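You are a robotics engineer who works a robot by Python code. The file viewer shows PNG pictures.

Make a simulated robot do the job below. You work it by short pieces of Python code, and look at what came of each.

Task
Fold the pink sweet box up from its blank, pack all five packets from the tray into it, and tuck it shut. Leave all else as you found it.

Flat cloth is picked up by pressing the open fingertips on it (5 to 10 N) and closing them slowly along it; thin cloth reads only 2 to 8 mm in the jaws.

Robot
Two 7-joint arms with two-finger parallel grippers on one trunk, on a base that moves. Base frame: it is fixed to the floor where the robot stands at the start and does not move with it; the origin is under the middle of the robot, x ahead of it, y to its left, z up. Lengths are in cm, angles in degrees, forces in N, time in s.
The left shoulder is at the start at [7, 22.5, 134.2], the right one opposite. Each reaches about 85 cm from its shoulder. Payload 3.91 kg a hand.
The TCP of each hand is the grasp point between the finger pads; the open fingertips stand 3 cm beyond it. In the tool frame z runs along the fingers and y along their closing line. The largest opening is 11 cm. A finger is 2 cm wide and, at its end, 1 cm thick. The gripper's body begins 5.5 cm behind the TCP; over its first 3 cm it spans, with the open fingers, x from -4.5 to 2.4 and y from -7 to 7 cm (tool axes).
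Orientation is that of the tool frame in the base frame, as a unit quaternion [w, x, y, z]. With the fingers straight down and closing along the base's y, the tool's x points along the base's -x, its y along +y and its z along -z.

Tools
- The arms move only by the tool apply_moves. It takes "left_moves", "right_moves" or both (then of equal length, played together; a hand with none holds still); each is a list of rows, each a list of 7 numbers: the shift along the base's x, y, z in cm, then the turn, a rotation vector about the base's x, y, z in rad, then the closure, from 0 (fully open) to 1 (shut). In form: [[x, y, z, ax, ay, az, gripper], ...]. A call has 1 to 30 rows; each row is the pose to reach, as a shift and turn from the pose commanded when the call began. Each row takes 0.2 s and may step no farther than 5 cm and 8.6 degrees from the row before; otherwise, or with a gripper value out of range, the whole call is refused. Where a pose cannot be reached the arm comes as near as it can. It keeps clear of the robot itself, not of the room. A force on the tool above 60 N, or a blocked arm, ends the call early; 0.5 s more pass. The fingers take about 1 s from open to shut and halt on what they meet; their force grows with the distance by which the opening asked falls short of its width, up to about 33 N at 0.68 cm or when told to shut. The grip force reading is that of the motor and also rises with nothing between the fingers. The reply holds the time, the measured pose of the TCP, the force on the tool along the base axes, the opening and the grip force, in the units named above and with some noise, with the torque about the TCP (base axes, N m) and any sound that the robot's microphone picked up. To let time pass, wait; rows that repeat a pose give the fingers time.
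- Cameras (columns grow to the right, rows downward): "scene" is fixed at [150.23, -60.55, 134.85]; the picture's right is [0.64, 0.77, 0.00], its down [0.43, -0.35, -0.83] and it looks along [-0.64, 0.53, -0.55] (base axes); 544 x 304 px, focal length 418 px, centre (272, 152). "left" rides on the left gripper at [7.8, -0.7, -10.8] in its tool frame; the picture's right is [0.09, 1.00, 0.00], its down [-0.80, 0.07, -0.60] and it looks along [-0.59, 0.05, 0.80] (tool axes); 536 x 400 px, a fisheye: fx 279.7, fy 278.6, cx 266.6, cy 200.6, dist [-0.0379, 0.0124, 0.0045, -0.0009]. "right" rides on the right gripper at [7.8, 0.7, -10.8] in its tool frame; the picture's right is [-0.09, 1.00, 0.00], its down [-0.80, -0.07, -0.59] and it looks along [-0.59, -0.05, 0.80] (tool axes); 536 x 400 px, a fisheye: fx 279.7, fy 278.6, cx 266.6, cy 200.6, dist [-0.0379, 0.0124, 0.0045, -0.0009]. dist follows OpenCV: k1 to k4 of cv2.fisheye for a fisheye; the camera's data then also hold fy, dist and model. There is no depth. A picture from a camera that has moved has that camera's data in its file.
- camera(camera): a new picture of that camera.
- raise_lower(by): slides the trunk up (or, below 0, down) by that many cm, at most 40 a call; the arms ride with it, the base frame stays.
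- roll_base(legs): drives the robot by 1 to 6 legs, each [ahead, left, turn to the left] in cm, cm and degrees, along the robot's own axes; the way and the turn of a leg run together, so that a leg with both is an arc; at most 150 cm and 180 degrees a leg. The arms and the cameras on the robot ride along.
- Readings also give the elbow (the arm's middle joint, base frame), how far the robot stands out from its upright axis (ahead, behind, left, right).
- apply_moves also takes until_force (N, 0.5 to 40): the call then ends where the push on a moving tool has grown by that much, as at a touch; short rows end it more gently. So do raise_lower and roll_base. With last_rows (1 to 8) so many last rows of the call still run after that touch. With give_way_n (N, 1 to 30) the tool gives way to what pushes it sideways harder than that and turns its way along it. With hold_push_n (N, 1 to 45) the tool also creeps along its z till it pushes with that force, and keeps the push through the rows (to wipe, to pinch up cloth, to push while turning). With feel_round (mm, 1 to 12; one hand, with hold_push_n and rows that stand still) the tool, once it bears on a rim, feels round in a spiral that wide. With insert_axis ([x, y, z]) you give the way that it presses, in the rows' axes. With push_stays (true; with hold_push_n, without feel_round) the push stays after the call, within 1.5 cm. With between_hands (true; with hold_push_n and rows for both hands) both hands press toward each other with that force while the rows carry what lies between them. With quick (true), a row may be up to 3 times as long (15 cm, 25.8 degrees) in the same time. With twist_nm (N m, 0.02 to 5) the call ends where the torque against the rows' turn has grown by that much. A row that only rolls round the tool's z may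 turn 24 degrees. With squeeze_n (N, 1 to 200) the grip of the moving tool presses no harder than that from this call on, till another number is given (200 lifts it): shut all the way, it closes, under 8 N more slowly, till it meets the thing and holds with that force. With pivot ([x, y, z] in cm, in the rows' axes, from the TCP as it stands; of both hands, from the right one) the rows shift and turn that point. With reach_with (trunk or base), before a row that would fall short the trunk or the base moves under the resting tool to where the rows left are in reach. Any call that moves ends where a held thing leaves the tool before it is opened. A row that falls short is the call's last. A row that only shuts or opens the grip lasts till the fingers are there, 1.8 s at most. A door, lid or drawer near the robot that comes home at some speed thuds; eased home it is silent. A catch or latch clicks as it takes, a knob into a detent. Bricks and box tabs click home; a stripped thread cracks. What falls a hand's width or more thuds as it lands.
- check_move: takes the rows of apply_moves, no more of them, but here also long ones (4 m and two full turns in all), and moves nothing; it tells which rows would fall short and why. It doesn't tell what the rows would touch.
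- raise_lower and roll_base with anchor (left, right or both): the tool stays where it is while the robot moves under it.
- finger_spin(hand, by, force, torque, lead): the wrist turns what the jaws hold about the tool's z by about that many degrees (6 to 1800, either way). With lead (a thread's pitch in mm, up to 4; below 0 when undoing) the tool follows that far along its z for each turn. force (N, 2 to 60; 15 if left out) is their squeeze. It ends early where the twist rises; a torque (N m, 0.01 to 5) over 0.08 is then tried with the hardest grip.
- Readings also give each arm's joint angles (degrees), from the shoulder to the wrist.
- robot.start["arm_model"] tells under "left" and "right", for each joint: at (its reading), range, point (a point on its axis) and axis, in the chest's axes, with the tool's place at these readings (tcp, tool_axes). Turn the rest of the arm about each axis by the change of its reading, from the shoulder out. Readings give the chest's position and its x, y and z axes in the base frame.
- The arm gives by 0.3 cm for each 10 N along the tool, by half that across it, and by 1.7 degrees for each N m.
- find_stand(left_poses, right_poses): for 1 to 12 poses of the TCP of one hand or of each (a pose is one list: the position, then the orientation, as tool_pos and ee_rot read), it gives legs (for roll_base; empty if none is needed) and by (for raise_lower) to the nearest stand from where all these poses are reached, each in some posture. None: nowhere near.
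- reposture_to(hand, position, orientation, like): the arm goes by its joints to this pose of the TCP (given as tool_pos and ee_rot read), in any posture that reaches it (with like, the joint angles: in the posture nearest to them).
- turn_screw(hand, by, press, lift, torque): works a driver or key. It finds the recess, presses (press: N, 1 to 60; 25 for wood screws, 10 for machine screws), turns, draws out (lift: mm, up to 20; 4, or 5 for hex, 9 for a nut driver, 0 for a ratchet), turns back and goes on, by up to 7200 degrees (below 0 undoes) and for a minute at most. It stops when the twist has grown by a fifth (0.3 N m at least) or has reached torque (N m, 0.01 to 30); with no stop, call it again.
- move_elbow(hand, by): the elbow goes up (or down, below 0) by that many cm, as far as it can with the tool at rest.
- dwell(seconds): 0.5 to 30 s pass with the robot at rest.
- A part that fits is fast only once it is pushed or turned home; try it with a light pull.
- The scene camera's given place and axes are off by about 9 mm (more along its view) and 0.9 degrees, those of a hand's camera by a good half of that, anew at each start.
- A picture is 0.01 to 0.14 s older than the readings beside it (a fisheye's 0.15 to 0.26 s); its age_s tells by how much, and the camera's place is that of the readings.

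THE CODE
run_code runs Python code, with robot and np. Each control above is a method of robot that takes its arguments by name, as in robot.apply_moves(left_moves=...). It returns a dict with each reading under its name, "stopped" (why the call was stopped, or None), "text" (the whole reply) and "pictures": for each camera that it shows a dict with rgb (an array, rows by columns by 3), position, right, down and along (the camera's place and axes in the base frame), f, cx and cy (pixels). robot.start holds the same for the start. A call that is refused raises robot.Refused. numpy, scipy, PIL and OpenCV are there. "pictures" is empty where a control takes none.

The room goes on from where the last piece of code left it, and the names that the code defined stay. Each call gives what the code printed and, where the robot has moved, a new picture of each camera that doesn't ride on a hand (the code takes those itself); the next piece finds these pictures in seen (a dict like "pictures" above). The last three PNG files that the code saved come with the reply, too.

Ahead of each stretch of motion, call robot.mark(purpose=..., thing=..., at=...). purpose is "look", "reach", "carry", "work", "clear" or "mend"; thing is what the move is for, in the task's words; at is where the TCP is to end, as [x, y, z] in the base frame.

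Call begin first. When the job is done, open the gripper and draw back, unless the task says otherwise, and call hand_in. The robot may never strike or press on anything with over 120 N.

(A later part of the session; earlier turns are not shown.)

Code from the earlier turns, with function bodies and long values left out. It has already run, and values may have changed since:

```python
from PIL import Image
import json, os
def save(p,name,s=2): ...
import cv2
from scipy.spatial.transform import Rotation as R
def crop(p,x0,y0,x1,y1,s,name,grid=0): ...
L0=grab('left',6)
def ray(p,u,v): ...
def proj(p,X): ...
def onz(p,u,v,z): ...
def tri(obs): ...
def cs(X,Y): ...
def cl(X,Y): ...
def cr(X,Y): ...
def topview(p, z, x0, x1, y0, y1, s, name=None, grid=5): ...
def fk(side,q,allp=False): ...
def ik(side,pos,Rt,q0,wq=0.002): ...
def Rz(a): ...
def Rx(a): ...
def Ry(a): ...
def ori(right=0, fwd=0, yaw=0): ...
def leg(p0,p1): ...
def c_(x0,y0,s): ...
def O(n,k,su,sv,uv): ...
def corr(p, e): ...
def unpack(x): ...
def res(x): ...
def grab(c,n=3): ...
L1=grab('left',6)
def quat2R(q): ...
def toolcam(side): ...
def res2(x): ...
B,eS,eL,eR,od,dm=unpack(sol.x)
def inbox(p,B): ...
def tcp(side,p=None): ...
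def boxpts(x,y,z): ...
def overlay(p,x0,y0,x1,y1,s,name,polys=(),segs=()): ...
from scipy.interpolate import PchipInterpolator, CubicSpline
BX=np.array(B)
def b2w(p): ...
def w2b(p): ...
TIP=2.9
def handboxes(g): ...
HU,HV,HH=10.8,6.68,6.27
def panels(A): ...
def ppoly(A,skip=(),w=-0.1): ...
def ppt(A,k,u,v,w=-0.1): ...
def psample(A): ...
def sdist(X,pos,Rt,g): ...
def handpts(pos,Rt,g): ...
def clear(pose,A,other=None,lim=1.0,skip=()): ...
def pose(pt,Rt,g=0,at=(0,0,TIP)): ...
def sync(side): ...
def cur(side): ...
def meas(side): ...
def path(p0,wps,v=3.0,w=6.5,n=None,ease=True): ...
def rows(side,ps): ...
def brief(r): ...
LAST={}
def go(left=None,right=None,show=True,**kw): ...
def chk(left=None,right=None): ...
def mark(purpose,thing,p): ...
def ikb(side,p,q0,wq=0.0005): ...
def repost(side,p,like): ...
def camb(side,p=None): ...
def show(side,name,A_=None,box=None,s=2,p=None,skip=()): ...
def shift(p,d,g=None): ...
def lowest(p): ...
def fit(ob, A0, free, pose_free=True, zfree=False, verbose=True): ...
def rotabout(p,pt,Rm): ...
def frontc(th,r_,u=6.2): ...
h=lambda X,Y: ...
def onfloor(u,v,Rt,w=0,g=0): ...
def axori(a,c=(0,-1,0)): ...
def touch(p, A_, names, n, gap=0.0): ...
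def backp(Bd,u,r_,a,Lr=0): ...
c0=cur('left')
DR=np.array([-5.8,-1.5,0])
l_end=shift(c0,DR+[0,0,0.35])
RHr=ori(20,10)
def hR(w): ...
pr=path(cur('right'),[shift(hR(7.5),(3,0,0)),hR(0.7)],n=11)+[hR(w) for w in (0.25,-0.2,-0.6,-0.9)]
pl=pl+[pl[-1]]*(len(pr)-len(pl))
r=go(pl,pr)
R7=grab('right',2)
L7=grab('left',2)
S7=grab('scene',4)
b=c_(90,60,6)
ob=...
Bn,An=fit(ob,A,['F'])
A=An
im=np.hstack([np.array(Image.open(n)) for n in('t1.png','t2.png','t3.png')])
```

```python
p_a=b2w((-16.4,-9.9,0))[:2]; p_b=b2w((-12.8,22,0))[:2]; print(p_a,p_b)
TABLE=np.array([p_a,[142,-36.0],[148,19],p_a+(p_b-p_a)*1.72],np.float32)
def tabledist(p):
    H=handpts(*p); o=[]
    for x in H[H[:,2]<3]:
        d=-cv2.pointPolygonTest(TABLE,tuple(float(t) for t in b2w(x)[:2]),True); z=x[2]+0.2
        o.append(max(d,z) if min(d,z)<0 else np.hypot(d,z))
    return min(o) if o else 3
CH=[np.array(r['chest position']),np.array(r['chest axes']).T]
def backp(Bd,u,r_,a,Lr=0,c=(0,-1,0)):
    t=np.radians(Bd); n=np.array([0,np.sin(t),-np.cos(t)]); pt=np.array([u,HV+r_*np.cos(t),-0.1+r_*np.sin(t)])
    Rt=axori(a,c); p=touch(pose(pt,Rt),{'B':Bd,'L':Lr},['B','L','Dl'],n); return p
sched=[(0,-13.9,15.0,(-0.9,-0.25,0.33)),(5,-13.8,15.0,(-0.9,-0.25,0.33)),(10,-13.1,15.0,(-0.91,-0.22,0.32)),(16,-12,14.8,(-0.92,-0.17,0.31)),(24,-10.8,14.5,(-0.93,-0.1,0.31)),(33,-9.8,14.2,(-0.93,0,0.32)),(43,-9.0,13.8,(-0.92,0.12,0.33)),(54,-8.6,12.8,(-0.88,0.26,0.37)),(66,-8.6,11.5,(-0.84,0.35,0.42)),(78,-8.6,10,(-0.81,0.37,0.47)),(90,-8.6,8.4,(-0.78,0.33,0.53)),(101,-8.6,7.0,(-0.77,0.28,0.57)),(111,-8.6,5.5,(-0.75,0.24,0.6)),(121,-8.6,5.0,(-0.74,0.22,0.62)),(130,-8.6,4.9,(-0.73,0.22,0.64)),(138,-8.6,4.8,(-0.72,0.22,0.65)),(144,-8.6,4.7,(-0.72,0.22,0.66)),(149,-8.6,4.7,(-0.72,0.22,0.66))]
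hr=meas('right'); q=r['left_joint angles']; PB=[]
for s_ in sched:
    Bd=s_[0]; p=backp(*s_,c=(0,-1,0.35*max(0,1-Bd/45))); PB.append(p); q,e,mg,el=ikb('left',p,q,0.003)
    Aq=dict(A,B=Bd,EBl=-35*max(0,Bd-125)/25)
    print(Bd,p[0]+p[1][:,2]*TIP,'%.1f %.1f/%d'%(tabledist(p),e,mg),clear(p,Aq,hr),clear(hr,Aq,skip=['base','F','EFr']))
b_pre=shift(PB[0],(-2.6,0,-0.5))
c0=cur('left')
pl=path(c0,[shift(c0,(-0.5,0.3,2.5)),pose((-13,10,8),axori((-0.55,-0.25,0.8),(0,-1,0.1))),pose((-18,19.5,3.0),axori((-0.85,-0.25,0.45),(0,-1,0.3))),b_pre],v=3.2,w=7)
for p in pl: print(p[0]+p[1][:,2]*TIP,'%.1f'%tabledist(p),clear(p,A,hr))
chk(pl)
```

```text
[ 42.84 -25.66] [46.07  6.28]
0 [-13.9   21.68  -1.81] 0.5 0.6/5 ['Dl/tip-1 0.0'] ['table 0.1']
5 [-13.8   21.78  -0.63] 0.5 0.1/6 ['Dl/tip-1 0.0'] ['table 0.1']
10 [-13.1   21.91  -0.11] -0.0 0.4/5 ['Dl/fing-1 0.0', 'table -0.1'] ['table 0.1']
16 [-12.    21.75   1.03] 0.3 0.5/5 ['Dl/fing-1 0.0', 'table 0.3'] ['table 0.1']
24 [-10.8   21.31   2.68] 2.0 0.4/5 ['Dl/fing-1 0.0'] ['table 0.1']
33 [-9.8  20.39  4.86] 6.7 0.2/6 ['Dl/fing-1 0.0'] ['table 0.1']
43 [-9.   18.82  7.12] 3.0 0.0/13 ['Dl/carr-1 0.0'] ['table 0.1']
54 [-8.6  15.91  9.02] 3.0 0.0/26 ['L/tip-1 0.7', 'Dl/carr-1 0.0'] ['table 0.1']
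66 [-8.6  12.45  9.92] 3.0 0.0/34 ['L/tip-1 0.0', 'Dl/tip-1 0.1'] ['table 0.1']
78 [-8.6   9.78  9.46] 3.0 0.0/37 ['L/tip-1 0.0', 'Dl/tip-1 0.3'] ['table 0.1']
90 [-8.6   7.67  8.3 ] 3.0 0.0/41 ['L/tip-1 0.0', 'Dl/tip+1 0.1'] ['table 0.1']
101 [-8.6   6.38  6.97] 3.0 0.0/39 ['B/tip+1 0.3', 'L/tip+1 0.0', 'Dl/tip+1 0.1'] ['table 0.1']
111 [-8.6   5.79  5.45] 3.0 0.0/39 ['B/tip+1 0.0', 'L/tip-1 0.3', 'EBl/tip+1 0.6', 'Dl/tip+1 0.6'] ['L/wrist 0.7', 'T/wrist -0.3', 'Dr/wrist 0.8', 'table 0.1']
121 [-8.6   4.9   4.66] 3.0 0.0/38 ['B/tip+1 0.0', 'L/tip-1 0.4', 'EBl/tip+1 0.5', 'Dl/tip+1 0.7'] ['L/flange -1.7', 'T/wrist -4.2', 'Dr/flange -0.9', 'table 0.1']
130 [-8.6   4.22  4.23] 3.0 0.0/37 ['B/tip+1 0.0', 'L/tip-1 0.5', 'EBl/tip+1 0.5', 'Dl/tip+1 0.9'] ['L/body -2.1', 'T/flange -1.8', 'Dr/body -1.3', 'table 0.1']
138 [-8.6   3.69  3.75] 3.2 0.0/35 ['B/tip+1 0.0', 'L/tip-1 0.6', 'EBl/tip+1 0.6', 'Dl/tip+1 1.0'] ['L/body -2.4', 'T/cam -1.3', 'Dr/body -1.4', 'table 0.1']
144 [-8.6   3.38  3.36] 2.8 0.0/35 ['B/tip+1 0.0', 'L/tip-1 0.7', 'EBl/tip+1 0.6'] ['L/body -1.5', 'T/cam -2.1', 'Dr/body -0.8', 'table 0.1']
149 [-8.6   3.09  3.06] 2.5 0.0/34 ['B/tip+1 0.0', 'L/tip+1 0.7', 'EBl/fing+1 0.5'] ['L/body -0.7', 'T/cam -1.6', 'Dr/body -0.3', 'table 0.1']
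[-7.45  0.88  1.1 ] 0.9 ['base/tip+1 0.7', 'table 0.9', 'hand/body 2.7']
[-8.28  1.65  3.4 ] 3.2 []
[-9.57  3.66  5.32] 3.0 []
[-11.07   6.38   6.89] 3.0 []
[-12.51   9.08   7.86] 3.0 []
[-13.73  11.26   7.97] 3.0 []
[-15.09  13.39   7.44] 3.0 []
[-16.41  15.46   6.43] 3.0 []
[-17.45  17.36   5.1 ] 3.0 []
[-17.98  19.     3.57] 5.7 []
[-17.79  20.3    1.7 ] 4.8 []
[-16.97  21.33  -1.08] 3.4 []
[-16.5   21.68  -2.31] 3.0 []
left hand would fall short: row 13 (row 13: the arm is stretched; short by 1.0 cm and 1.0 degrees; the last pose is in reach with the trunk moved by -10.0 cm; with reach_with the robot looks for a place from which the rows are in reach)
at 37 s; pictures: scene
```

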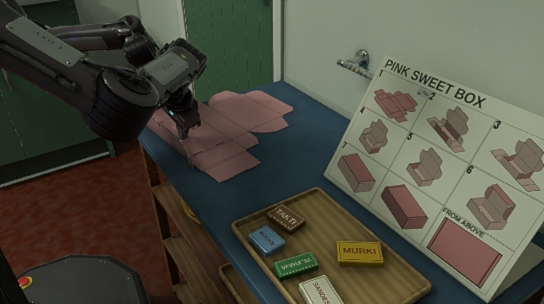

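```python
sched=[(0,-14.2,13.6,(-0.84,-0.42,0.33)),(6,-14.1,13.6,(-0.84,-0.42,0.33)),(12,-13.4,13.6,(-0.85,-0.4,0.33)),(18,-12.3,13.5,(-0.87,-0.33,0.32)),(26,-11,13.3,(-0.9,-0.23,0.31)),(35,-9.9,13,(-0.92,-0.1,0.31)),(45,-9.1,12.6,(-0.92,0.05,0.31)),(55,-8.6,12,(-0.9,0.2,0.33)),(66,-8.6,11,(-0.86,0.32,0.39)),(78,-8.6,9.8,(-0.82,0.35,0.46)),(90,-8.6,8.4,(-0.78,0.33,0.53)),(101,-8.6,7.0,(-0.77,0.28,0.57)),(111,-8.6,5.5,(-0.75,0.24,0.6)),(121,-8.6,5.0,(-0.74,0.22,0.62)),(130,-8.6,4.9,(-0.73,0.22,0.64)),(138,-8.6,4.8,(-0.72,0.22,0.65)),(144,-8.6,4.7,(-0.72,0.22,0.66)),(149,-8.6,4.7,(-0.72,0.22,0.66))]
q=r['left_joint angles']; PB=[]
for s_ in sched:
    Bd=s_[0]; cc=np.radians(min(90,20+Bd*0.78)); p=backp(*s_,c=(0,-np.sin(cc),np.cos(cc))); PB.append(p); q,e,mg,el=ikb('left',p,q,0.003)
    Aq=dict(A,B=Bd,EBl=-35*max(0,Bd-125)/25)
    print(Bd,p[0]+p[1][:,2]*TIP,'%.1f %.1f/%d'%(tabledist(p),e,mg),q.round(),clear(p,Aq,hr))
b_pre=shift(PB[0],(-2.2,-0.6,-0.4))
pl=path(c0,[shift(c0,(-0.5,0.3,2.5)),pose((-13,10,8),axori((-0.52,-0.33,0.78),(0,-1,0.5))),pose((-18,18,3.0),axori((-0.8,-0.42,0.43),(0,-0.5,0.85))),b_pre],v=3.2,w=7)
for p in pl: print(p[0]+p[1][:,2]*TIP,'%.1f'%tabledist(p),clear(p,A,hr))
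chk(pl+PB[:12])
```

```text
0 [-14.2   20.28  -1.73] 0.4 0.0/16 [ 39.  23. -29.  22. -53.  31. 156.] ['Dl/tip-1 0.0']
6 [-14.1   20.39  -0.4 ] 0.4 0.0/20 [ 35.  24. -23.  29. -54.  25. 151.] ['Dl/tip-1 0.0']
12 [-13.4   20.43   0.62] 0.4 0.0/25 [ 35.  24. -22.  31. -56.  24. 146.] ['Dl/tip-1 0.0', 'table 0.9']
18 [-12.3   20.37   1.45] 0.4 0.0/23 [ 42.  25. -35.  26. -55.  33. 144.] ['Dl/fing-1 0.0', 'table 0.4']
26 [-11.    20.05   2.84] 1.8 0.0/20 [ 49.  25. -56.  23. -50.  47. 146.] ['Dl/fing-1 0.0']
35 [-9.9  19.17  4.72] 6.2 0.0/20 [ 55.  24. -74.  23. -45.  59. 147.] ['Dl/fing-1 0.0']
45 [-9.1  17.42  6.98] 3.0 0.0/22 [ 61.  25. -87.  24. -42.  68. 145.] ['Dl/fing-1 0.0']
55 [-8.6  15.02  8.71] 3.0 0.0/25 [ 66.  25. -98.  28. -42.  74. 141.] ['L/tip-1 0.6', 'Dl/carr-1 0.0']
66 [-8.6  12.16  9.5 ] 3.0 0.0/33 [  70.   27. -104.   36.  -46.   74.  133.] ['L/tip-1 0.0', 'Dl/body 0.1']
78 [-8.6   9.76  9.26] 3.0 0.0/34 [  72.   32. -103.   47.  -49.   65.  125.] ['L/tip-1 0.0', 'Dl/tip+1 0.2']
90 [-8.6   7.67  8.3 ] 3.0 0.0/34 [ 70.  38. -99.  59. -49.  54. 121.] ['L/tip-1 0.0', 'Dl/tip+1 0.1']
101 [-8.6   6.38  6.97] 3.0 0.0/35 [ 66.  42. -93.  66. -48.  45. 123.] ['B/tip+1 0.3', 'L/tip+1 0.0', 'Dl/tip+1 0.1']
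111 [-8.6   5.79  5.45] 3.0 0.0/36 [ 63.  43. -90.  69. -48.  39. 123.] ['B/tip+1 0.0', 'L/tip-1 0.3', 'EBl/tip+1 0.6', 'Dl/tip+1 0.6']
121 [-8.6   4.9   4.66] 3.0 0.0/36 [ 61.  45. -87.  72. -47.  34. 124.] ['B/tip+1 0.0', 'L/tip-1 0.4', 'EBl/tip+1 0.5', 'Dl/tip+1 0.7']
130 [-8.6   4.22  4.23] 3.0 0.0/35 [ 59.  45. -86.  74. -49.  32. 124.] ['B/tip+1 0.0', 'L/tip-1 0.5', 'EBl/tip+1 0.5', 'Dl/tip+1 0.9']
138 [-8.6   3.69  3.75] 3.2 0.0/34 [ 58.  45. -85.  75. -49.  30. 123.] ['B/tip+1 0.0', 'L/tip-1 0.6', 'EBl/tip+1 0.6', 'Dl/tip+1 1.0']
144 [-8.6   3.38  3.36] 2.8 0.0/34 [ 57.  45. -84.  75. -50.  29. 123.] ['B/tip+1 0.0', 'L/tip-1 0.7', 'EBl/tip+1 0.6']
149 [-8.6   3.09  3.06] 2.5 0.0/33 [ 56.  45. -83.  75. -50.  28. 123.] ['B/tip+1 0.0', 'L/tip+1 0.7', 'EBl/fing+1 0.5']
[-7.47  0.9   1.15] 0.9 ['base/tip+1 0.7', 'table 0.9', 'hand/body 2.7']
[-8.23  1.57  3.26] 3.0 ['hand/body 3.9']
[-9.25  3.08  4.84] 3.0 []
[-10.41   5.15   6.19] 3.0 []
[-11.57   7.34   7.23] 3.0 []
[-12.58   9.26   7.87] 3.0 []
[-13.34  10.55   8.03] 3.0 []
[-14.08  11.61   8.  ] 3.0 []
[-14.81  12.54   7.82] 3.0 []
[-15.53  13.38   7.51] 3.0 []
[-16.19  14.15   7.07] 3.0 []
[-16.79  14.88   6.52] 3.0 []
[-17.29  15.58   5.86] 3.0 []
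[-17.67  16.29   5.09] 3.0 []
[-17.92  17.01   4.23] 3.0 []
[-18.01  17.78   3.27] 5.4 []
[-17.71  18.58   1.74] 4.4 []
[-16.8   19.37  -0.99] 2.9 ['Dl/tip+1 1.0']
[-16.4   19.68  -2.13] 2.5 []
Traceback (most recent call last):
  File "code39", line 11, in <module>
    chk(pl+PB[:12])
    ~~~^^^^^^^^^^^^
  File "code15", line 129, in chk
    print(robot.check_move(**a)['text'])
          ~~~~~~~~~~~~~~~~^^^^^
Refused: the rows must be a list of 1 to 30 entries
at 37 s; pictures: none, as the robot has not moved
```

```python
pl=path(c0,[shift(c0,(-0.5,0.3,2.5)),pose((-13,10,7),axori((-0.52,-0.33,0.78),(0,-1,0.5))),pose((-18,18,2.5),axori((-0.8,-0.42,0.43),(0,-0.5,0.85))),b_pre],v=3.4,w=7.4)
def steps(ps,p0):
    P_=[p0]+ps; return max(np.linalg.norm(P_[i+1][0]-P_[i][0]) for i in range(len(ps))),max(np.degrees(R.from_matrix(P_[i+1][1]@P_[i][1].T).magnitude()) for i in range(len(ps)))
print(len(pl),steps(pl,c0),steps(PB,b_pre))
chk(pl+PB[:12]); chk(pl[1::2]+PB)
```

```text
18 (np.float64(2.967825849161101), np.float64(9.476149213438108)) (np.float64(2.7325766762160937), np.float64(12.596237202164982))
every row is in reach
every row is in reach
at 37 s; pictures: scene
```

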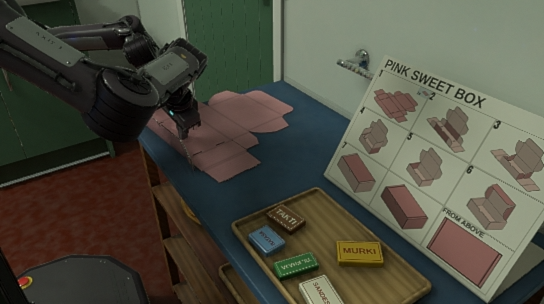

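```python
def path(p0,wps,v=3.0,w=7.0,n=None,ease=True,gs=2.2):
    P_=[p0]+list(wps); R0_=p0[1]
    qs=[R.from_matrix(p[1]).as_quat() for p in P_]
    for i in range(1,len(qs)):
        if qs[i]@qs[i-1]<0: qs[i]=-qs[i]
    Y=np.array([np.r_[p[0],q_,p[2]] for p,q_ in zip(P_,qs)])
    def cost(Y):
        q_=Y[:,3:7]/np.linalg.norm(Y[:,3:7],axis=1,keepdims=True); an=2*np.degrees(np.arccos(np.clip((q_[1:]*q_[:-1]).sum(1),-1,1)))
        return np.maximum.reduce([np.linalg.norm(np.diff(Y[:,:3],axis=0),axis=1)/v,an/w,abs(np.diff(Y[:,7]))/gs,np.full(len(an),1e-5)])
    t=np.r_[0,np.cumsum(cost(Y))]; f=PchipInterpolator(t,Y)
    td=np.linspace(0,t[-1],400); cd=np.r_[0,np.cumsum(cost(f(td)))]
    if n is None: n=max(1,int(np.ceil(cd[-1]+(1.2 if ease else 0))))
    s=np.arange(1,n+1)/n
    if ease and n>3:
        vel=np.ones(n); vel[0]=vel[-1]=0.4; s=np.cumsum(vel)/vel.sum()
    return [(y[:3],R.from_quat(y[3:7]).as_matrix(),float(np.clip(y[7],0,11))) for y in f(np.interp(s*cd[-1],cd,td))]
pl=path(c0,[shift(c0,(-0.5,0.3,2.5)),pose((-13,10,7),axori((-0.52,-0.33,0.78),(0,-1,0.5))),pose((-18,18,2.5),axori((-0.8,-0.42,0.43),(0,-0.5,0.85))),b_pre],v=3.4,w=7.8)
print(len(pl),steps(pl,c0),[clear(p,A,hr) for p in pl])
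mark('reach','lid flap of the pink sweet box',b_pre)
r=go(pl)
show('left','l.png',A); show('scene','s.png',A,box=(90,60,320,200),s=6);
```

```text
17 (np.float64(3.259627725666538), np.float64(7.776634665448421)) [['base/tip+1 0.7', 'table 0.9', 'hand/body 2.7'], [], [], [], [], [], [], [], [], [], [], [], [], [], [], [], []]
  left off [-0.06 -0.08 -0.17] 0.3 deg
t=41.7 stopped=None
 left tip [-16.44  19.57  -2.19] F [-0.3 -0.2  0.6] gap 0.00 grip 25.6 q [ 42  23 -26  13 -60  31 147]
 right tip [ 1.09 -2.31  0.34] F [ 4.24 -5.05 20.8 ] gap 0.00 grip 26.5 q [ 48  28 -72  88 -61 -24 116]
 | left joints allow a turn about the tool's z of: [360.0, -20.0]
 | chest position: [51.72, -62.03, 122.44]
at 42 s; pictures: scene, l.png, s.png
```

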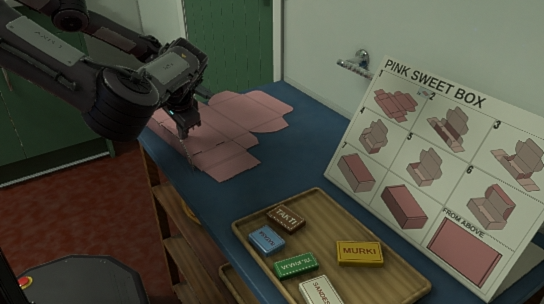

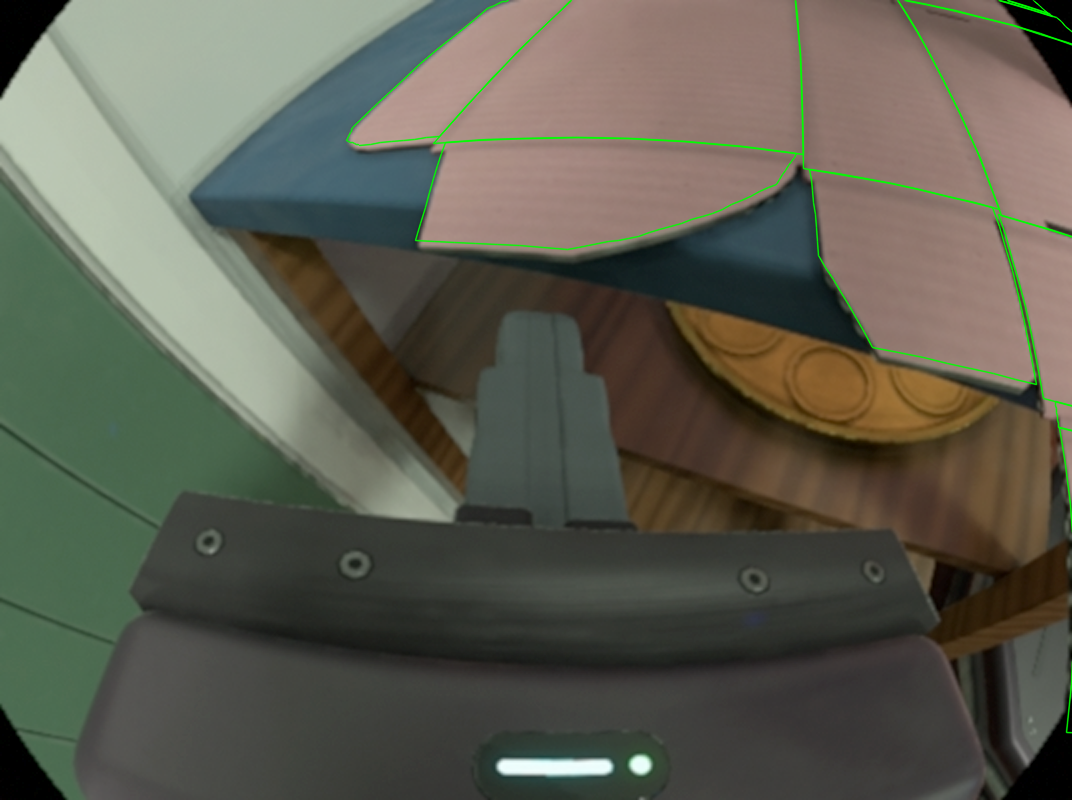

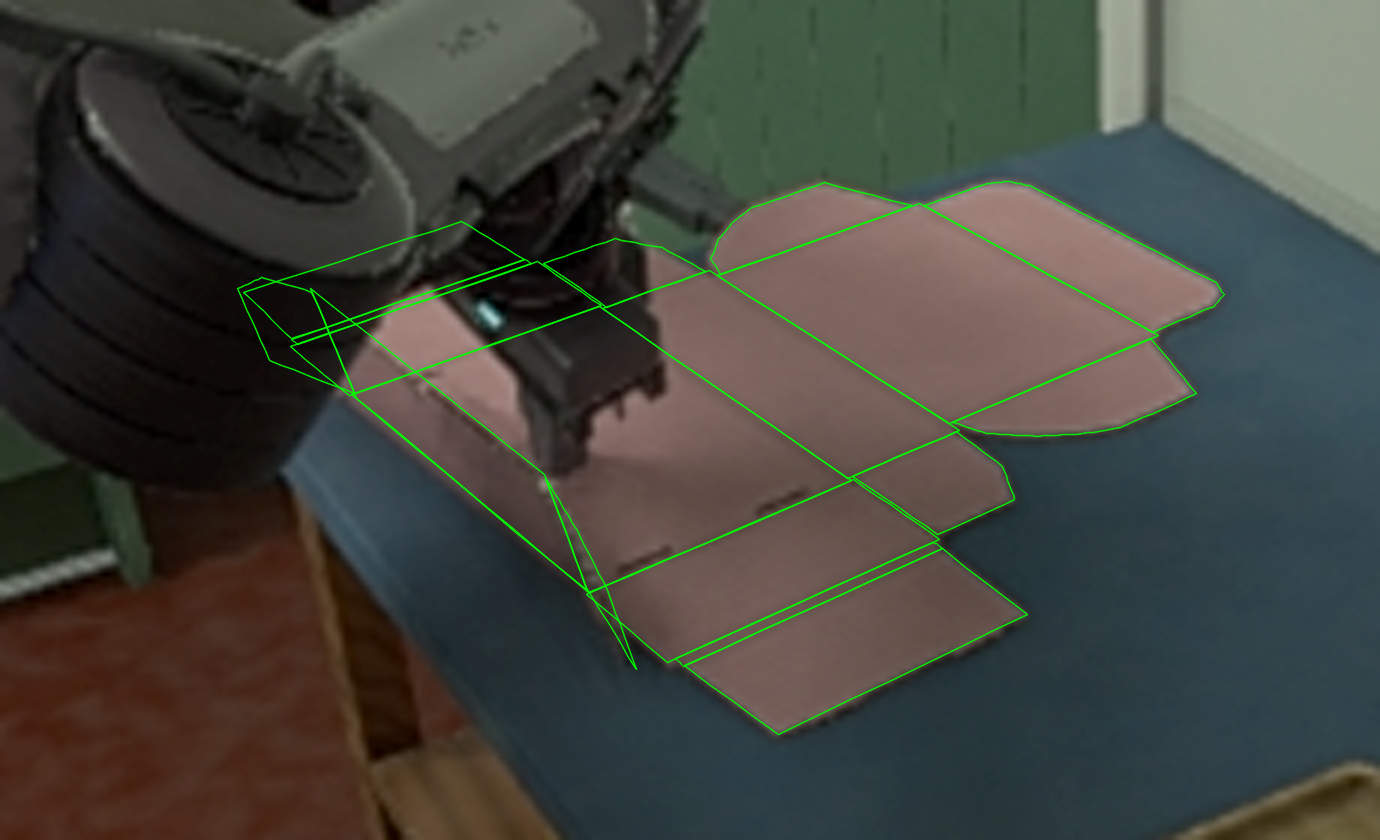

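```python
pl=path(cur('left'),[shift(PB[0],(0,0,-0.3))]+PB[1:12],v=1.9,w=6.5)
print(len(pl),steps(pl,cur('left')),min(tabledist(p) for p in pl))
mark('work','back wall and lid of the pink sweet box',pl[-1])
r=go(pl+[pl[-1]]*1)
Aq=dict(A,B=100)
L8=grab('left',2);R8=grab('right',2);S8=grab('scene',3)
show('left','l.png',Aq,p=L8); show('scene','s.png',Aq,box=(90,10,320,200),s=5,p=S8);show('right','r.png',Aq,p=R8);
```

```text
19 (np.float64(1.7959517911471388), np.float64(6.176332918880555)) 0.295521922669665
  left off [ 0.05 -0.03 -0.13] 0.3 deg
t=46.4 stopped=None
 left tip [-8.6   6.31  6.84] F [ 0.09 -0.7  -0.1 ] gap 0.00 grip 26.1 q [ 65  43 -91  68 -50  43 122]
 right tip [ 1.27 -2.06  0.31] F [ 5.18 -1.36 19.4 ] gap 0.00 grip 25.4 q [ 48  28 -72  88 -61 -24 116]
 | left joints allow a turn about the tool's z of: [340.0, -70.0]
 | chest position: [51.78, -61.89, 122.34]
at 46 s; pictures: scene, l.png, s.png, r.png
```

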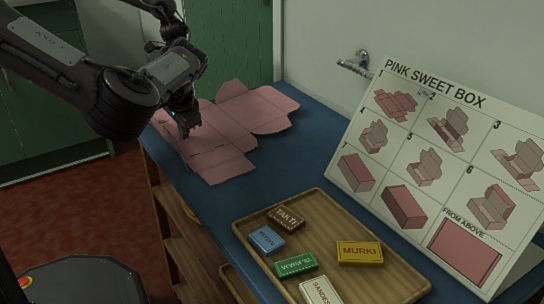

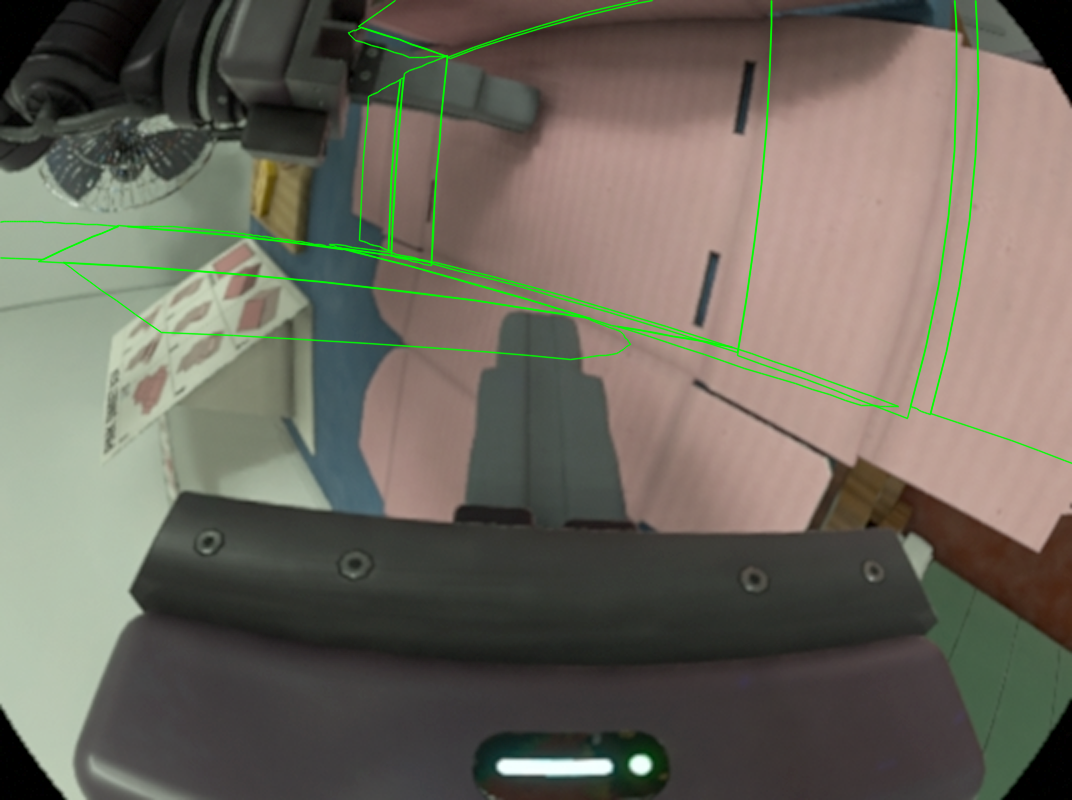

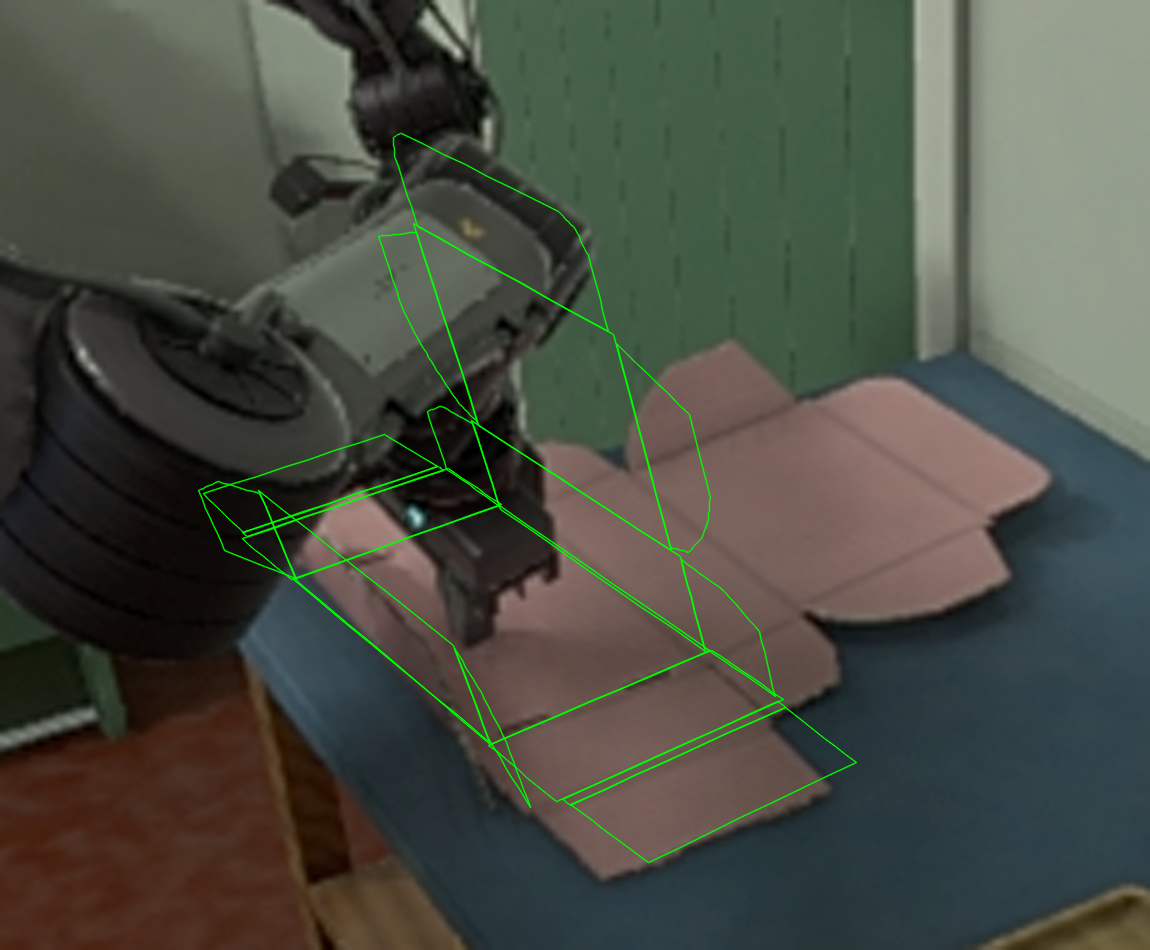

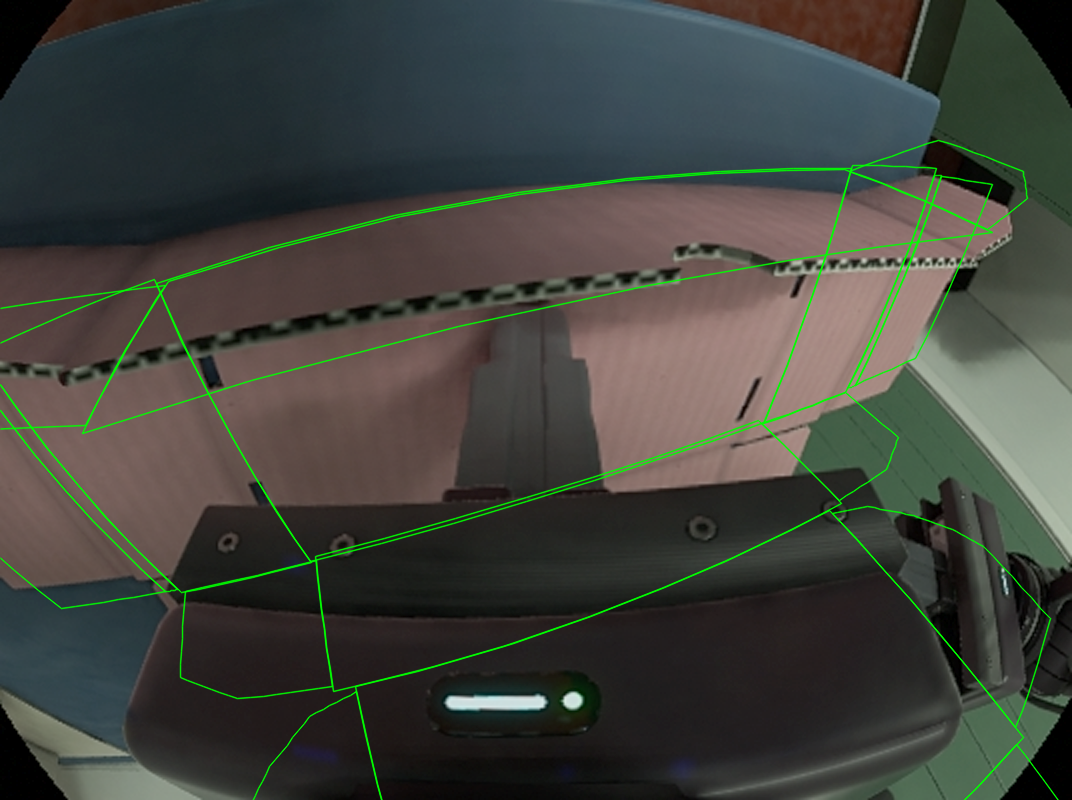

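```python
crop(S8,130,65,320,195,8,'s.png',10)
```

```text
at 46 s; pictures: s.png
```

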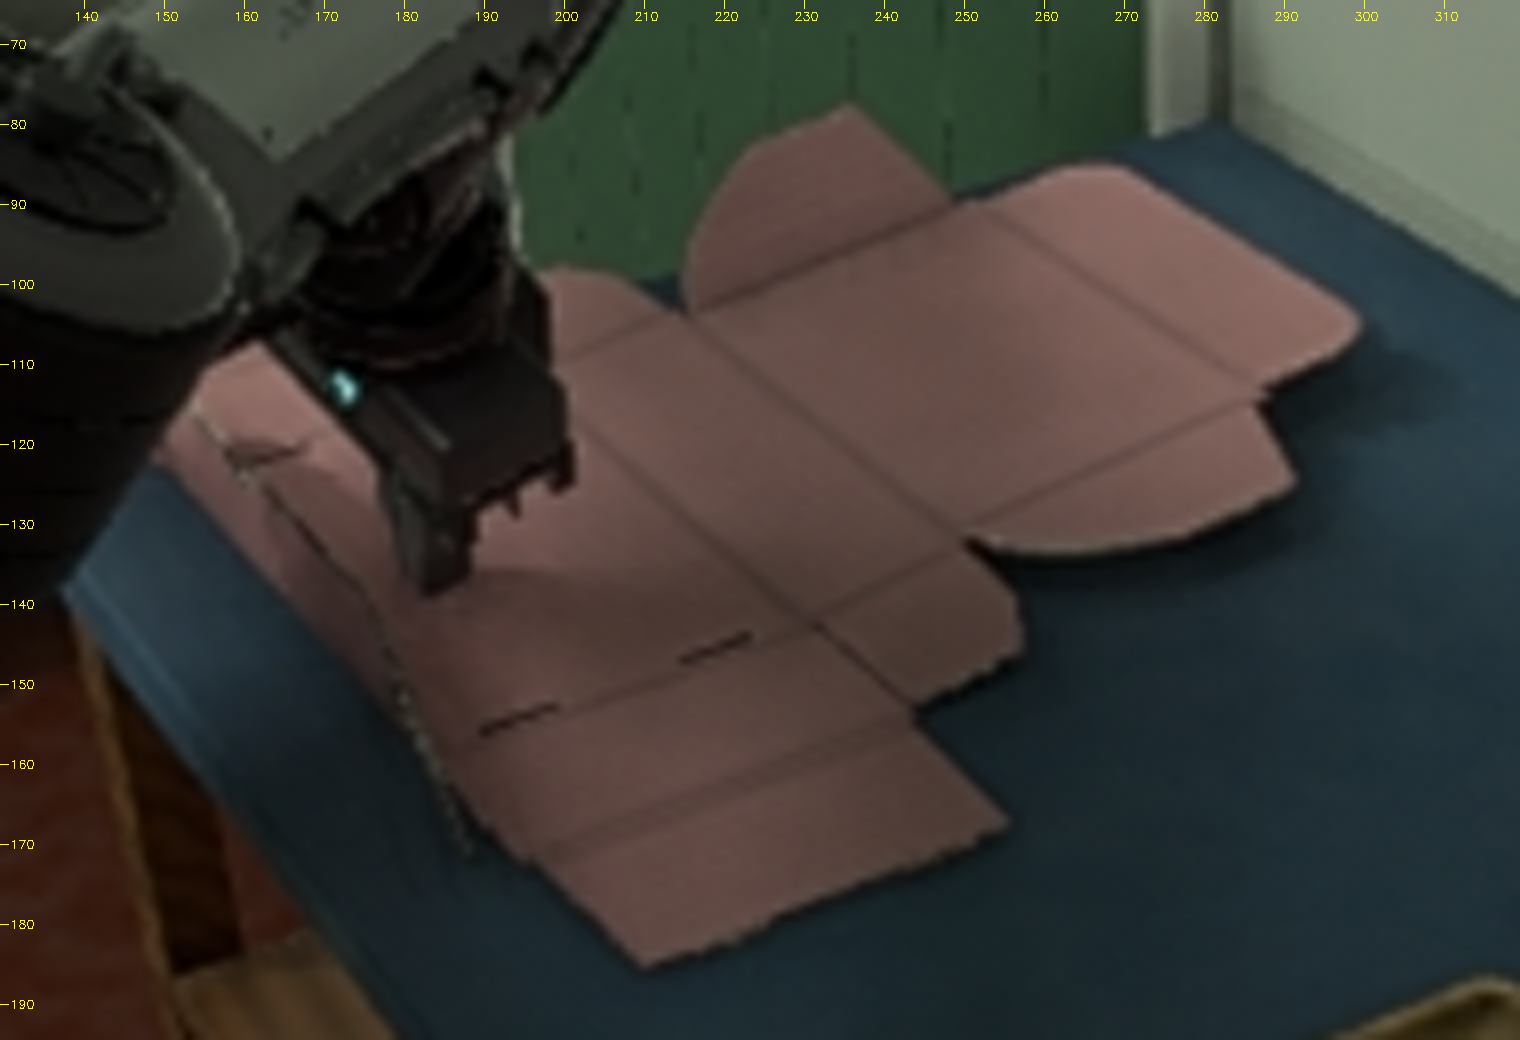

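```python
b=c_(130,65,8)
ob=[('left',L8,'base',-10.15,-4.88,h(750,62)),('left',L8,'base',-10.15,-2.11,h(739,134)),('left',L8,'base',-10.15,2.11,h(715,253)),('left',L8,'base',-10.15,4.88,h(699,326)),('left',L8,'base',-10.53,6.83,h(695,382)),('left',L8,'Il',-23.9,6.11,h(1039,552)),
('left',L8,'L',9.74,13.11,h(403,345)),('left',L8,'Dr',15.13,18.64,h(360,445)),
('right',R8,'base',-10.15,2.11,h(758,378)),('right',R8,'base',-10.15,4.88,h(741,420)),('right',R8,'base',10.15,-2.11,h(214,388)),
('right',R8,'F',1,-12.95,h(679,274),-0.1),('right',R8,'F',-1,-12.95,h(777,267),-0.1),('right',R8,'F',10.55,-12.95,h(66,378),-0.1),('right',R8,'EFl',-16.75,-11.18,h(1012,235),-0.1),
('scene',S8,'Ir',23.9,-6.11,b(643,968)),('scene',S8,'Ir',23.9,6.11,b(1013,823)),('scene',S8,'Dr',15.1,23.36,b(1298,482)),('scene',S8,'Dl',-15.1,23.36,b(850,102)),('scene',S8,'Dl',-15.13,18.64,b(752,148)),('scene',S8,'L',9.74,13.11,b(965,538)),('scene',S8,'L',-9.74,13.11,b(688,316)),('scene',S8,'L',9.9,25.8,b(1270,398)),('scene',S8,'L',-9.9,25.3,b(952,204)),('scene',S8,'T',8.7,31,b(1363,322)),('scene',S8,'EBr',16.75,11.18,b(1023,650)),('scene',S8,'base',10.15,-4.88,b(480,734)),('scene',S8,'base',10.15,4.88,b(752,635))]
Bn,An=fit(ob,dict(A,B=5,Dl=35),['F','B','L','T','Dl','EFl'])
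BX[:3]=Bn[:3]; A=An
show('scene','s.png',A,box=(90,10,320,200),s=5,p=S8)
print(meas('right')[0]+TIP*meas('right')[1][:,2])
```

```text
pose [ 59.67 -15.29  -5.4   74.28] {'F': 78.5, 'EFr': -12.5, 'EFl': -5.2, 'B': 11.6, 'Dl': 35.7, 'L': -6.9, 'T': 3.8}
[[0.4, -1.8], [-0.1, -0.6], [0.3, -1.4], [-0.4, -0.3], [-0.8, -1.1], [0.2, 0.4], [0.8, 0.8], [3.0, -26.9], [0.6, 1.7], [-1.2, 2.5], [2.9, 1.2], [5.0, 0.4], [-0.9, 1.2], [-0.9, -0.9], [-4.2, -0.2], [0.6, -0.1], [-0.2, -0.0], [-0.0, -0.4], [0.7, 0.6], [-0.2, -0.4], [-0.8, -2.0], [0.2, -1.4], [-0.5, -0.6], [1.1, -0.6], [-0.1, 0.0], [-0.0, -1.1], [0.2, -0.7], [0.5, -0.3]]
[ 1.04 -2.41  0.33]
at 46 s; pictures: s.png
```

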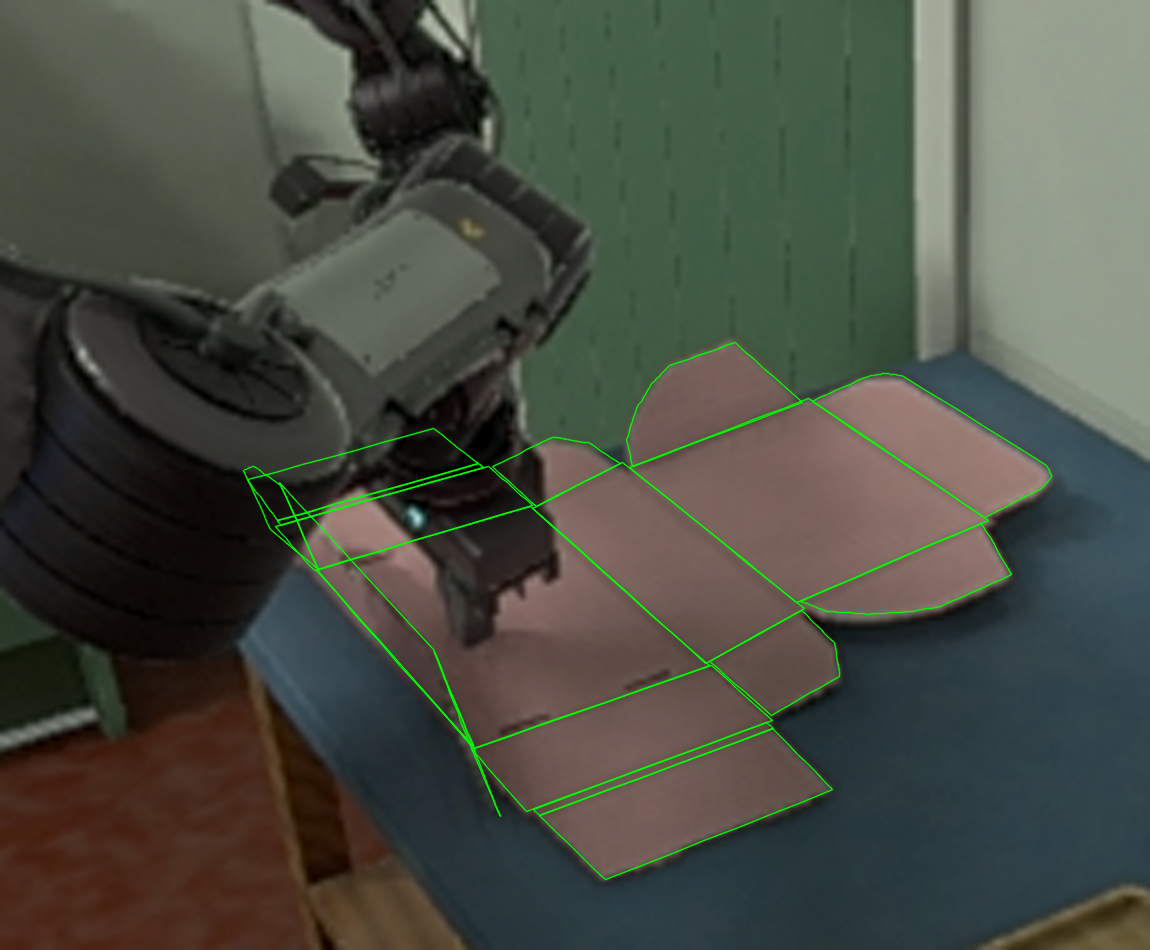

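```python
ob=[o for o in ob if not (o[0]=='left' and o[2]=='Dr')]+[('left',L8,'Dr',15.1,23.36,h(360,445))]
Bn,An=fit(ob,dict(A,L=0,T=0,B=7),['F','B','L','Dl','EFl'])
BX[:3]=Bn[:3]; A=An
hr=meas('right')
def backp(Bd,u,r_,a,Lr=0,c=(0,-1,0),Dl=35):
    t=np.radians(Bd); n=np.array([0,np.sin(t),-np.cos(t)]); pt=np.array([u,HV+r_*np.cos(t),-0.1+r_*np.sin(t)])
    Rt=axori(a,c); p=touch(pose(pt,Rt),{'B':Bd,'L':Lr,'Dl':Dl},['B','L','Dl'],n); return p
a0=(-0.84,-0.45,0.28)
ins=onfloor(-8.3,20.6,axori(a0),0); ins=pose((-8.3,20.6,0.85),axori(a0))
print(clear(ins,A,hr),tabledist(ins))
sched=[(14,-8.2,14,a0),(22,-8.1,13.9,(-0.86,-0.4,0.3)),(32,-8,13.7,(-0.89,-0.3,0.31)),(43,-8,13.3,(-0.92,-0.14,0.32)),(55,-8,12.5,(-0.92,0.05,0.34)),(66,-8,11.4,(-0.89,0.2,0.39)),(78,-8,10,(-0.84,0.27,0.46)),(90,-8.1,8.5,(-0.79,0.28,0.53)),(101,-8.3,7.0,(-0.77,0.26,0.57)),(111,-8.5,5.5,(-0.75,0.24,0.6))]
q=LAST['r']['left_joint angles']; PB=[]
print(ikb('left',ins,q,0.003))
for s_ in sched:
    Bd=s_[0]; p=backp(*s_); PB.append(p); q,e,mg,el=ikb('left',p,q,0.003)
    print(Bd,p[0]+p[1][:,2]*TIP,'%.1f %.1f/%d'%(tabledist(p),e,mg),q.round(),clear(p,dict(A,B=Bd,L=0),hr))
c0=cur('left')
pre=shift(ins,(-4.2,-1.3,0.05))
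pl=path(c0,[pose((-15.5,11,7),axori((-0.82,-0.05,0.55))),pose((-18,17.5,3.5),axori((-0.85,-0.38,0.35))),shift(ins,(-7,-2.0,0.3)),pre],v=3,w=7)
for p in pl: print(p[0]+p[1][:,2]*TIP,'%.1f'%tabledist(p),clear(p,A,hr))
chk(pl+[ins]+PB)
```

```text
pose [ 59.67 -15.31  -5.46  74.28] {'F': 78.7, 'EFr': -12.5, 'EFl': -5.4, 'B': 9.8, 'Dl': 36.9, 'L': -3.8, 'T': 0}
[[0.4, -1.9], [-0.1, -0.8], [0.3, -1.6], [-0.4, -0.4], [-0.9, -1.2], [0.0, 0.4], [2.1, 0.7], [0.6, 1.6], [-1.3, 2.5], [2.8, 0.8], [5.2, 0.5], [-0.8, 1.3], [-0.9, -1.1], [-4.1, -0.2], [0.4, -0.1], [-0.3, 0.1], [-0.0, -0.5], [0.6, 0.5], [-0.3, -0.3], [-0.7, -1.4], [0.3, -0.8], [-0.5, -0.8], [1.1, -0.8], [0.0, 0.5], [-0.0, -0.6], [0.1, -0.6], [0.4, -0.2], [0.4, 0.1]]
['L/tip-1 -0.5', 'EBl/cam 0.8', 'Ol/cam 0.7', 'Dl/fing-1 -0.6', 'table -0.1'] -0.11339220155711865
(array([ 44.  ,  23.94, -65.94,  34.28, -17.08,  42.22, 117.47]), np.float64(0.0033117781036418816), np.float64(32.284859349559), array([ 26.78,  33.21, -19.64]))
14 [-8.2  21.87 -3.15] -3.9 1.1/5 [ 47.   9. -80.   7.  -0.  54. 132.] ['EBl/cam -2.0', 'Ol/cam -1.2', 'Sl/cam -1.1', 'Il/cam -0.9', 'Dl/body 0.1', 'table -4.1']
22 [-8.1  22.17 -1.34] -2.1 0.8/5 [ 50.  10. -84.   7.  -0.  56. 136.] ['EBl/cam -1.1', 'Ol/cam 0.1', 'Sl/cam 0.2', 'Il/cam -0.1', 'Dl/body 0.1', 'table -2.1']
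32 [-8.   21.91  1.37] 0.7 0.6/5 [ 53.  11. -91.   7.  -0.  62. 141.] ['EBl/cam 0.8', 'Dl/body 0.1', 'table 0.7']
43 [-8.   20.19  4.92] 3.0 0.1/7 [ 57.  13. -98.   9.  -2.  71. 145.] ['Dl/body 0.2']
55 [-8.   15.23  9.17] 3.0 0.0/35 [  66.   29. -101.   40.  -18.   66.  136.] ['L/tip-1 0.1', 'Dl/tip-1 0.0']
66 [-8.   12.48  9.8 ] 3.0 0.0/37 [  71.   27. -107.   40.  -27.   72.  131.] ['L/tip-1 0.0', 'Dl/tip-1 0.0']
78 [-8.    9.89  9.44] 3.0 0.0/37 [  74.   28. -110.   45.  -36.   68.  126.] ['L/tip-1 0.0', 'Dl/tip-1 0.3']
90 [-8.1   7.71  8.4 ] 3.0 0.0/40 [  74.   31. -107.   53.  -44.   60.  123.] ['L/tip-1 0.0', 'Dl/tip+1 0.3']
101 [-8.3   6.36  6.97] 3.0 0.0/37 [  72.   34. -103.   58.  -47.   52.  121.] ['B/tip+1 0.3', 'L/tip+1 0.0', 'Dl/tip+1 0.2']
111 [-8.5   5.76  5.44] 3.0 0.0/35 [  70.   35. -100.   59.  -48.   48.  120.] ['B/tip+1 0.0', 'L/tip-1 0.3', 'EBl/tip+1 0.6', 'Dl/tip+1 0.6']
[-10.64   5.86   6.96] 3.0 []
[-12.83   7.8    6.94] 3.0 []
[-14.83   9.98   6.97] 3.0 []
[-16.18  12.34   6.84] 3.0 []
[-17.07  14.33   6.03] 3.0 []
[-17.71  16.09   4.86] 3.0 []
[-17.97  17.61   3.34] 3.5 []
[-16.19  18.36   1.53] 0.9 []
[-13.59  19.05   0.94] 0.2 ['Il/cam 0.8', 'table 0.2']
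[-12.5  19.3   0.9] 0.2 ['Il/cam 0.7', 'table 0.2']
left hand would fall short: row 12, 13, 14 (row 12: the arm is stretched; short by 1.2 cm and 0.0 degrees; another posture of the arm reaches the last pose; with reach_with the robot looks for a place from which the rows are in reach)
at 46 s; pictures: scene
```

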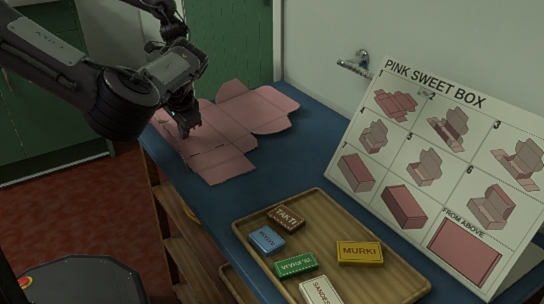

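```python
def touch(p,A_,names,n,gap=0.0,parts=('tip-1','tip+1','fing-1','fing+1'),back=2.5):
    S=psample(A_); X=np.vstack([S[k] for k in names]); n=np.array(n,float)
    q=shift(p,n*back)
    for i in range(60):
        sd=sdist(X,*q); d=min(sd[k] for k in parts)-0.1-gap
        if abs(d)<0.005: break
        q=shift(q,-n*min(d,0.5)*0.9)
    return q
a0=(-0.87,-0.38,0.28); c0_=(0,-1,0.3)
ins=pose((-8.5,20.6,1.1),axori(a0,c0_))
print(clear(ins,A,hr),tabledist(ins))
sched=[(14,-8.4,14,a0),(22,-8.4,13.9,(-0.89,-0.33,0.28)),(32,-8.4,13.7,(-0.92,-0.22,0.29)),(43,-8.4,13.3,(-0.94,-0.08,0.3)),(55,-8.3,12.5,(-0.93,0.09,0.33)),(66,-8.2,11.4,(-0.89,0.21,0.39)),(78,-8.2,10,(-0.84,0.27,0.46)),(90,-8.2,8.5,(-0.79,0.28,0.53)),(101,-8.3,7.0,(-0.77,0.26,0.57)),(111,-8.5,5.5,(-0.75,0.24,0.6))]
q=LAST['r']['left_joint angles']; PB=[]
for s_ in sched:
    Bd=s_[0]; p=backp(*s_,c=(0,-1,0.3*max(0,1-Bd/70))); PB.append(p); q,e,mg,el=ikb('left',p,q,0.003)
    print(Bd,p[0]+p[1][:,2]*TIP,'%.1f %.1f/%d'%(tabledist(p),e,mg),q.round(),clear(p,dict(A,B=Bd,L=0),hr))
pre=shift(ins,(-4.2,-1.3,0.05))
pl=path(c0,[pose((-15.5,11,7),axori((-0.82,-0.05,0.55))),pose((-18,17.5,3.8),axori((-0.86,-0.33,0.35),(0,-1,0.25))),shift(ins,(-7,-2.0,0.3)),pre],v=3,w=7)
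for p in pl: print(p[0]+p[1][:,2]*TIP,'%.1f'%tabledist(p),clear(p,A,hr))
chk(pl+[ins]+PB)
```

```text
['L/tip-1 -0.5', 'Dl/fing-1 -0.6', 'table 0.3'] 0.19967402628591857
14 [-8.4  20.82  1.07] 0.3 0.0/19 [ 49.  19. -72.  22. -20.  52. 132.] ['L/tip-1 0.3', 'Dl/fing-1 0.0', 'table 0.3']
22 [-8.4  20.38  3.11] 0.9 0.0/25 [ 51.  22. -72.  27. -25.  51. 129.] ['L/tip-1 0.1', 'Dl/fing-1 0.0']
32 [-8.4  19.42  5.37] 3.2 0.0/25 [ 55.  23. -78.  27. -29.  57. 127.] ['L/tip-1 0.1', 'Dl/fing-1 0.0']
43 [-8.4  17.65  7.63] 3.0 0.0/25 [ 60.  24. -87.  28. -32.  64. 126.] ['L/tip-1 0.0', 'Dl/tip-1 0.0']
55 [-8.3  15.13  9.25] 3.0 0.0/26 [ 66.  23. -99.  28. -33.  73. 126.] ['L/tip-1 0.1', 'Dl/tip-1 0.0']
66 [-8.2  12.46  9.8 ] 3.0 0.0/31 [  70.   24. -105.   34.  -38.   74.  122.] ['L/tip-1 0.0', 'Dl/tip-1 0.0']
78 [-8.2   9.8   9.46] 3.0 0.0/39 [  73.   27. -106.   42.  -45.   68.  118.] ['L/tip-1 0.0', 'Dl/tip-1 0.2']
90 [-8.2  7.7  8.4] 3.0 0.0/34 [  73.   31. -104.   51.  -49.   59.  118.] ['L/tip+1 0.0', 'Dl/tip+1 0.3']
101 [-8.3   6.36  6.97] 3.0 0.0/33 [  71.   34. -100.   56.  -50.   51.  118.] ['B/tip+1 0.3', 'L/tip+1 0.0', 'Dl/tip+1 0.2']
111 [-8.5   5.76  5.44] 3.0 0.0/33 [ 69.  35. -97.  58. -51.  47. 118.] ['B/tip+1 0.0', 'L/tip-1 0.3', 'EBl/tip+1 0.6', 'Dl/tip+1 0.6']
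[-10.69   5.94   6.95] 3.0 []
[-13.     8.04   6.93] 3.0 []
[-15.1   10.37   6.97] 3.0 []
[-16.45  12.84   6.77] 3.0 []
[-17.22  14.59   6.06] 3.0 []
[-17.74  16.07   5.12] 3.0 []
[-18.    17.42   3.89] 10.6 []
[-16.55  18.29   1.96] 1.7 []
[-13.86  19.04   1.19] 0.4 ['table 0.4']
[-12.7   19.3    1.15] 0.4 ['Dl/tip-1 1.0', 'table 0.4']
every row is in reach
at 46 s; pictures: scene
```

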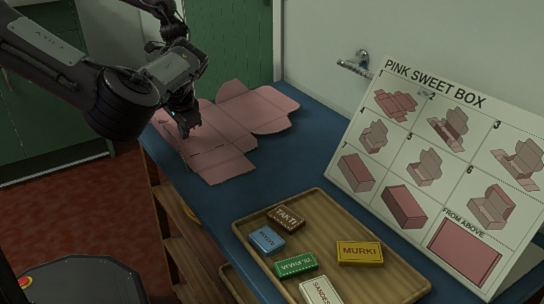

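```python
mark('mend','lid of the pink sweet box',pre)
r=go(pl)
show('left','l.png',A); show('scene','s.png',A,box=(130,50,320,200),s=6);
```

```text
left off [-0.19 -0.1  -0.1 ] 0.3 deg
t=48.9 stopped=None
 left tip [-12.88  19.38   0.98] F [-0.7   1.04  0.  ] gap 0.00 grip 25.7 q [ 45  29 -67  34 -24  50 132]
 right tip [ 0.95 -2.23  0.31] F [ 5.93 -0.04 18.3 ] gap 0.00 grip 25.9 q [ 48  28 -72  88 -61 -24 116]
 | left joints allow a turn about the tool's z of: [360.0, -60.0]
 | chest position: [51.77, -61.89, 122.34]
at 49 s; pictures: scene, l.png, s.png
```

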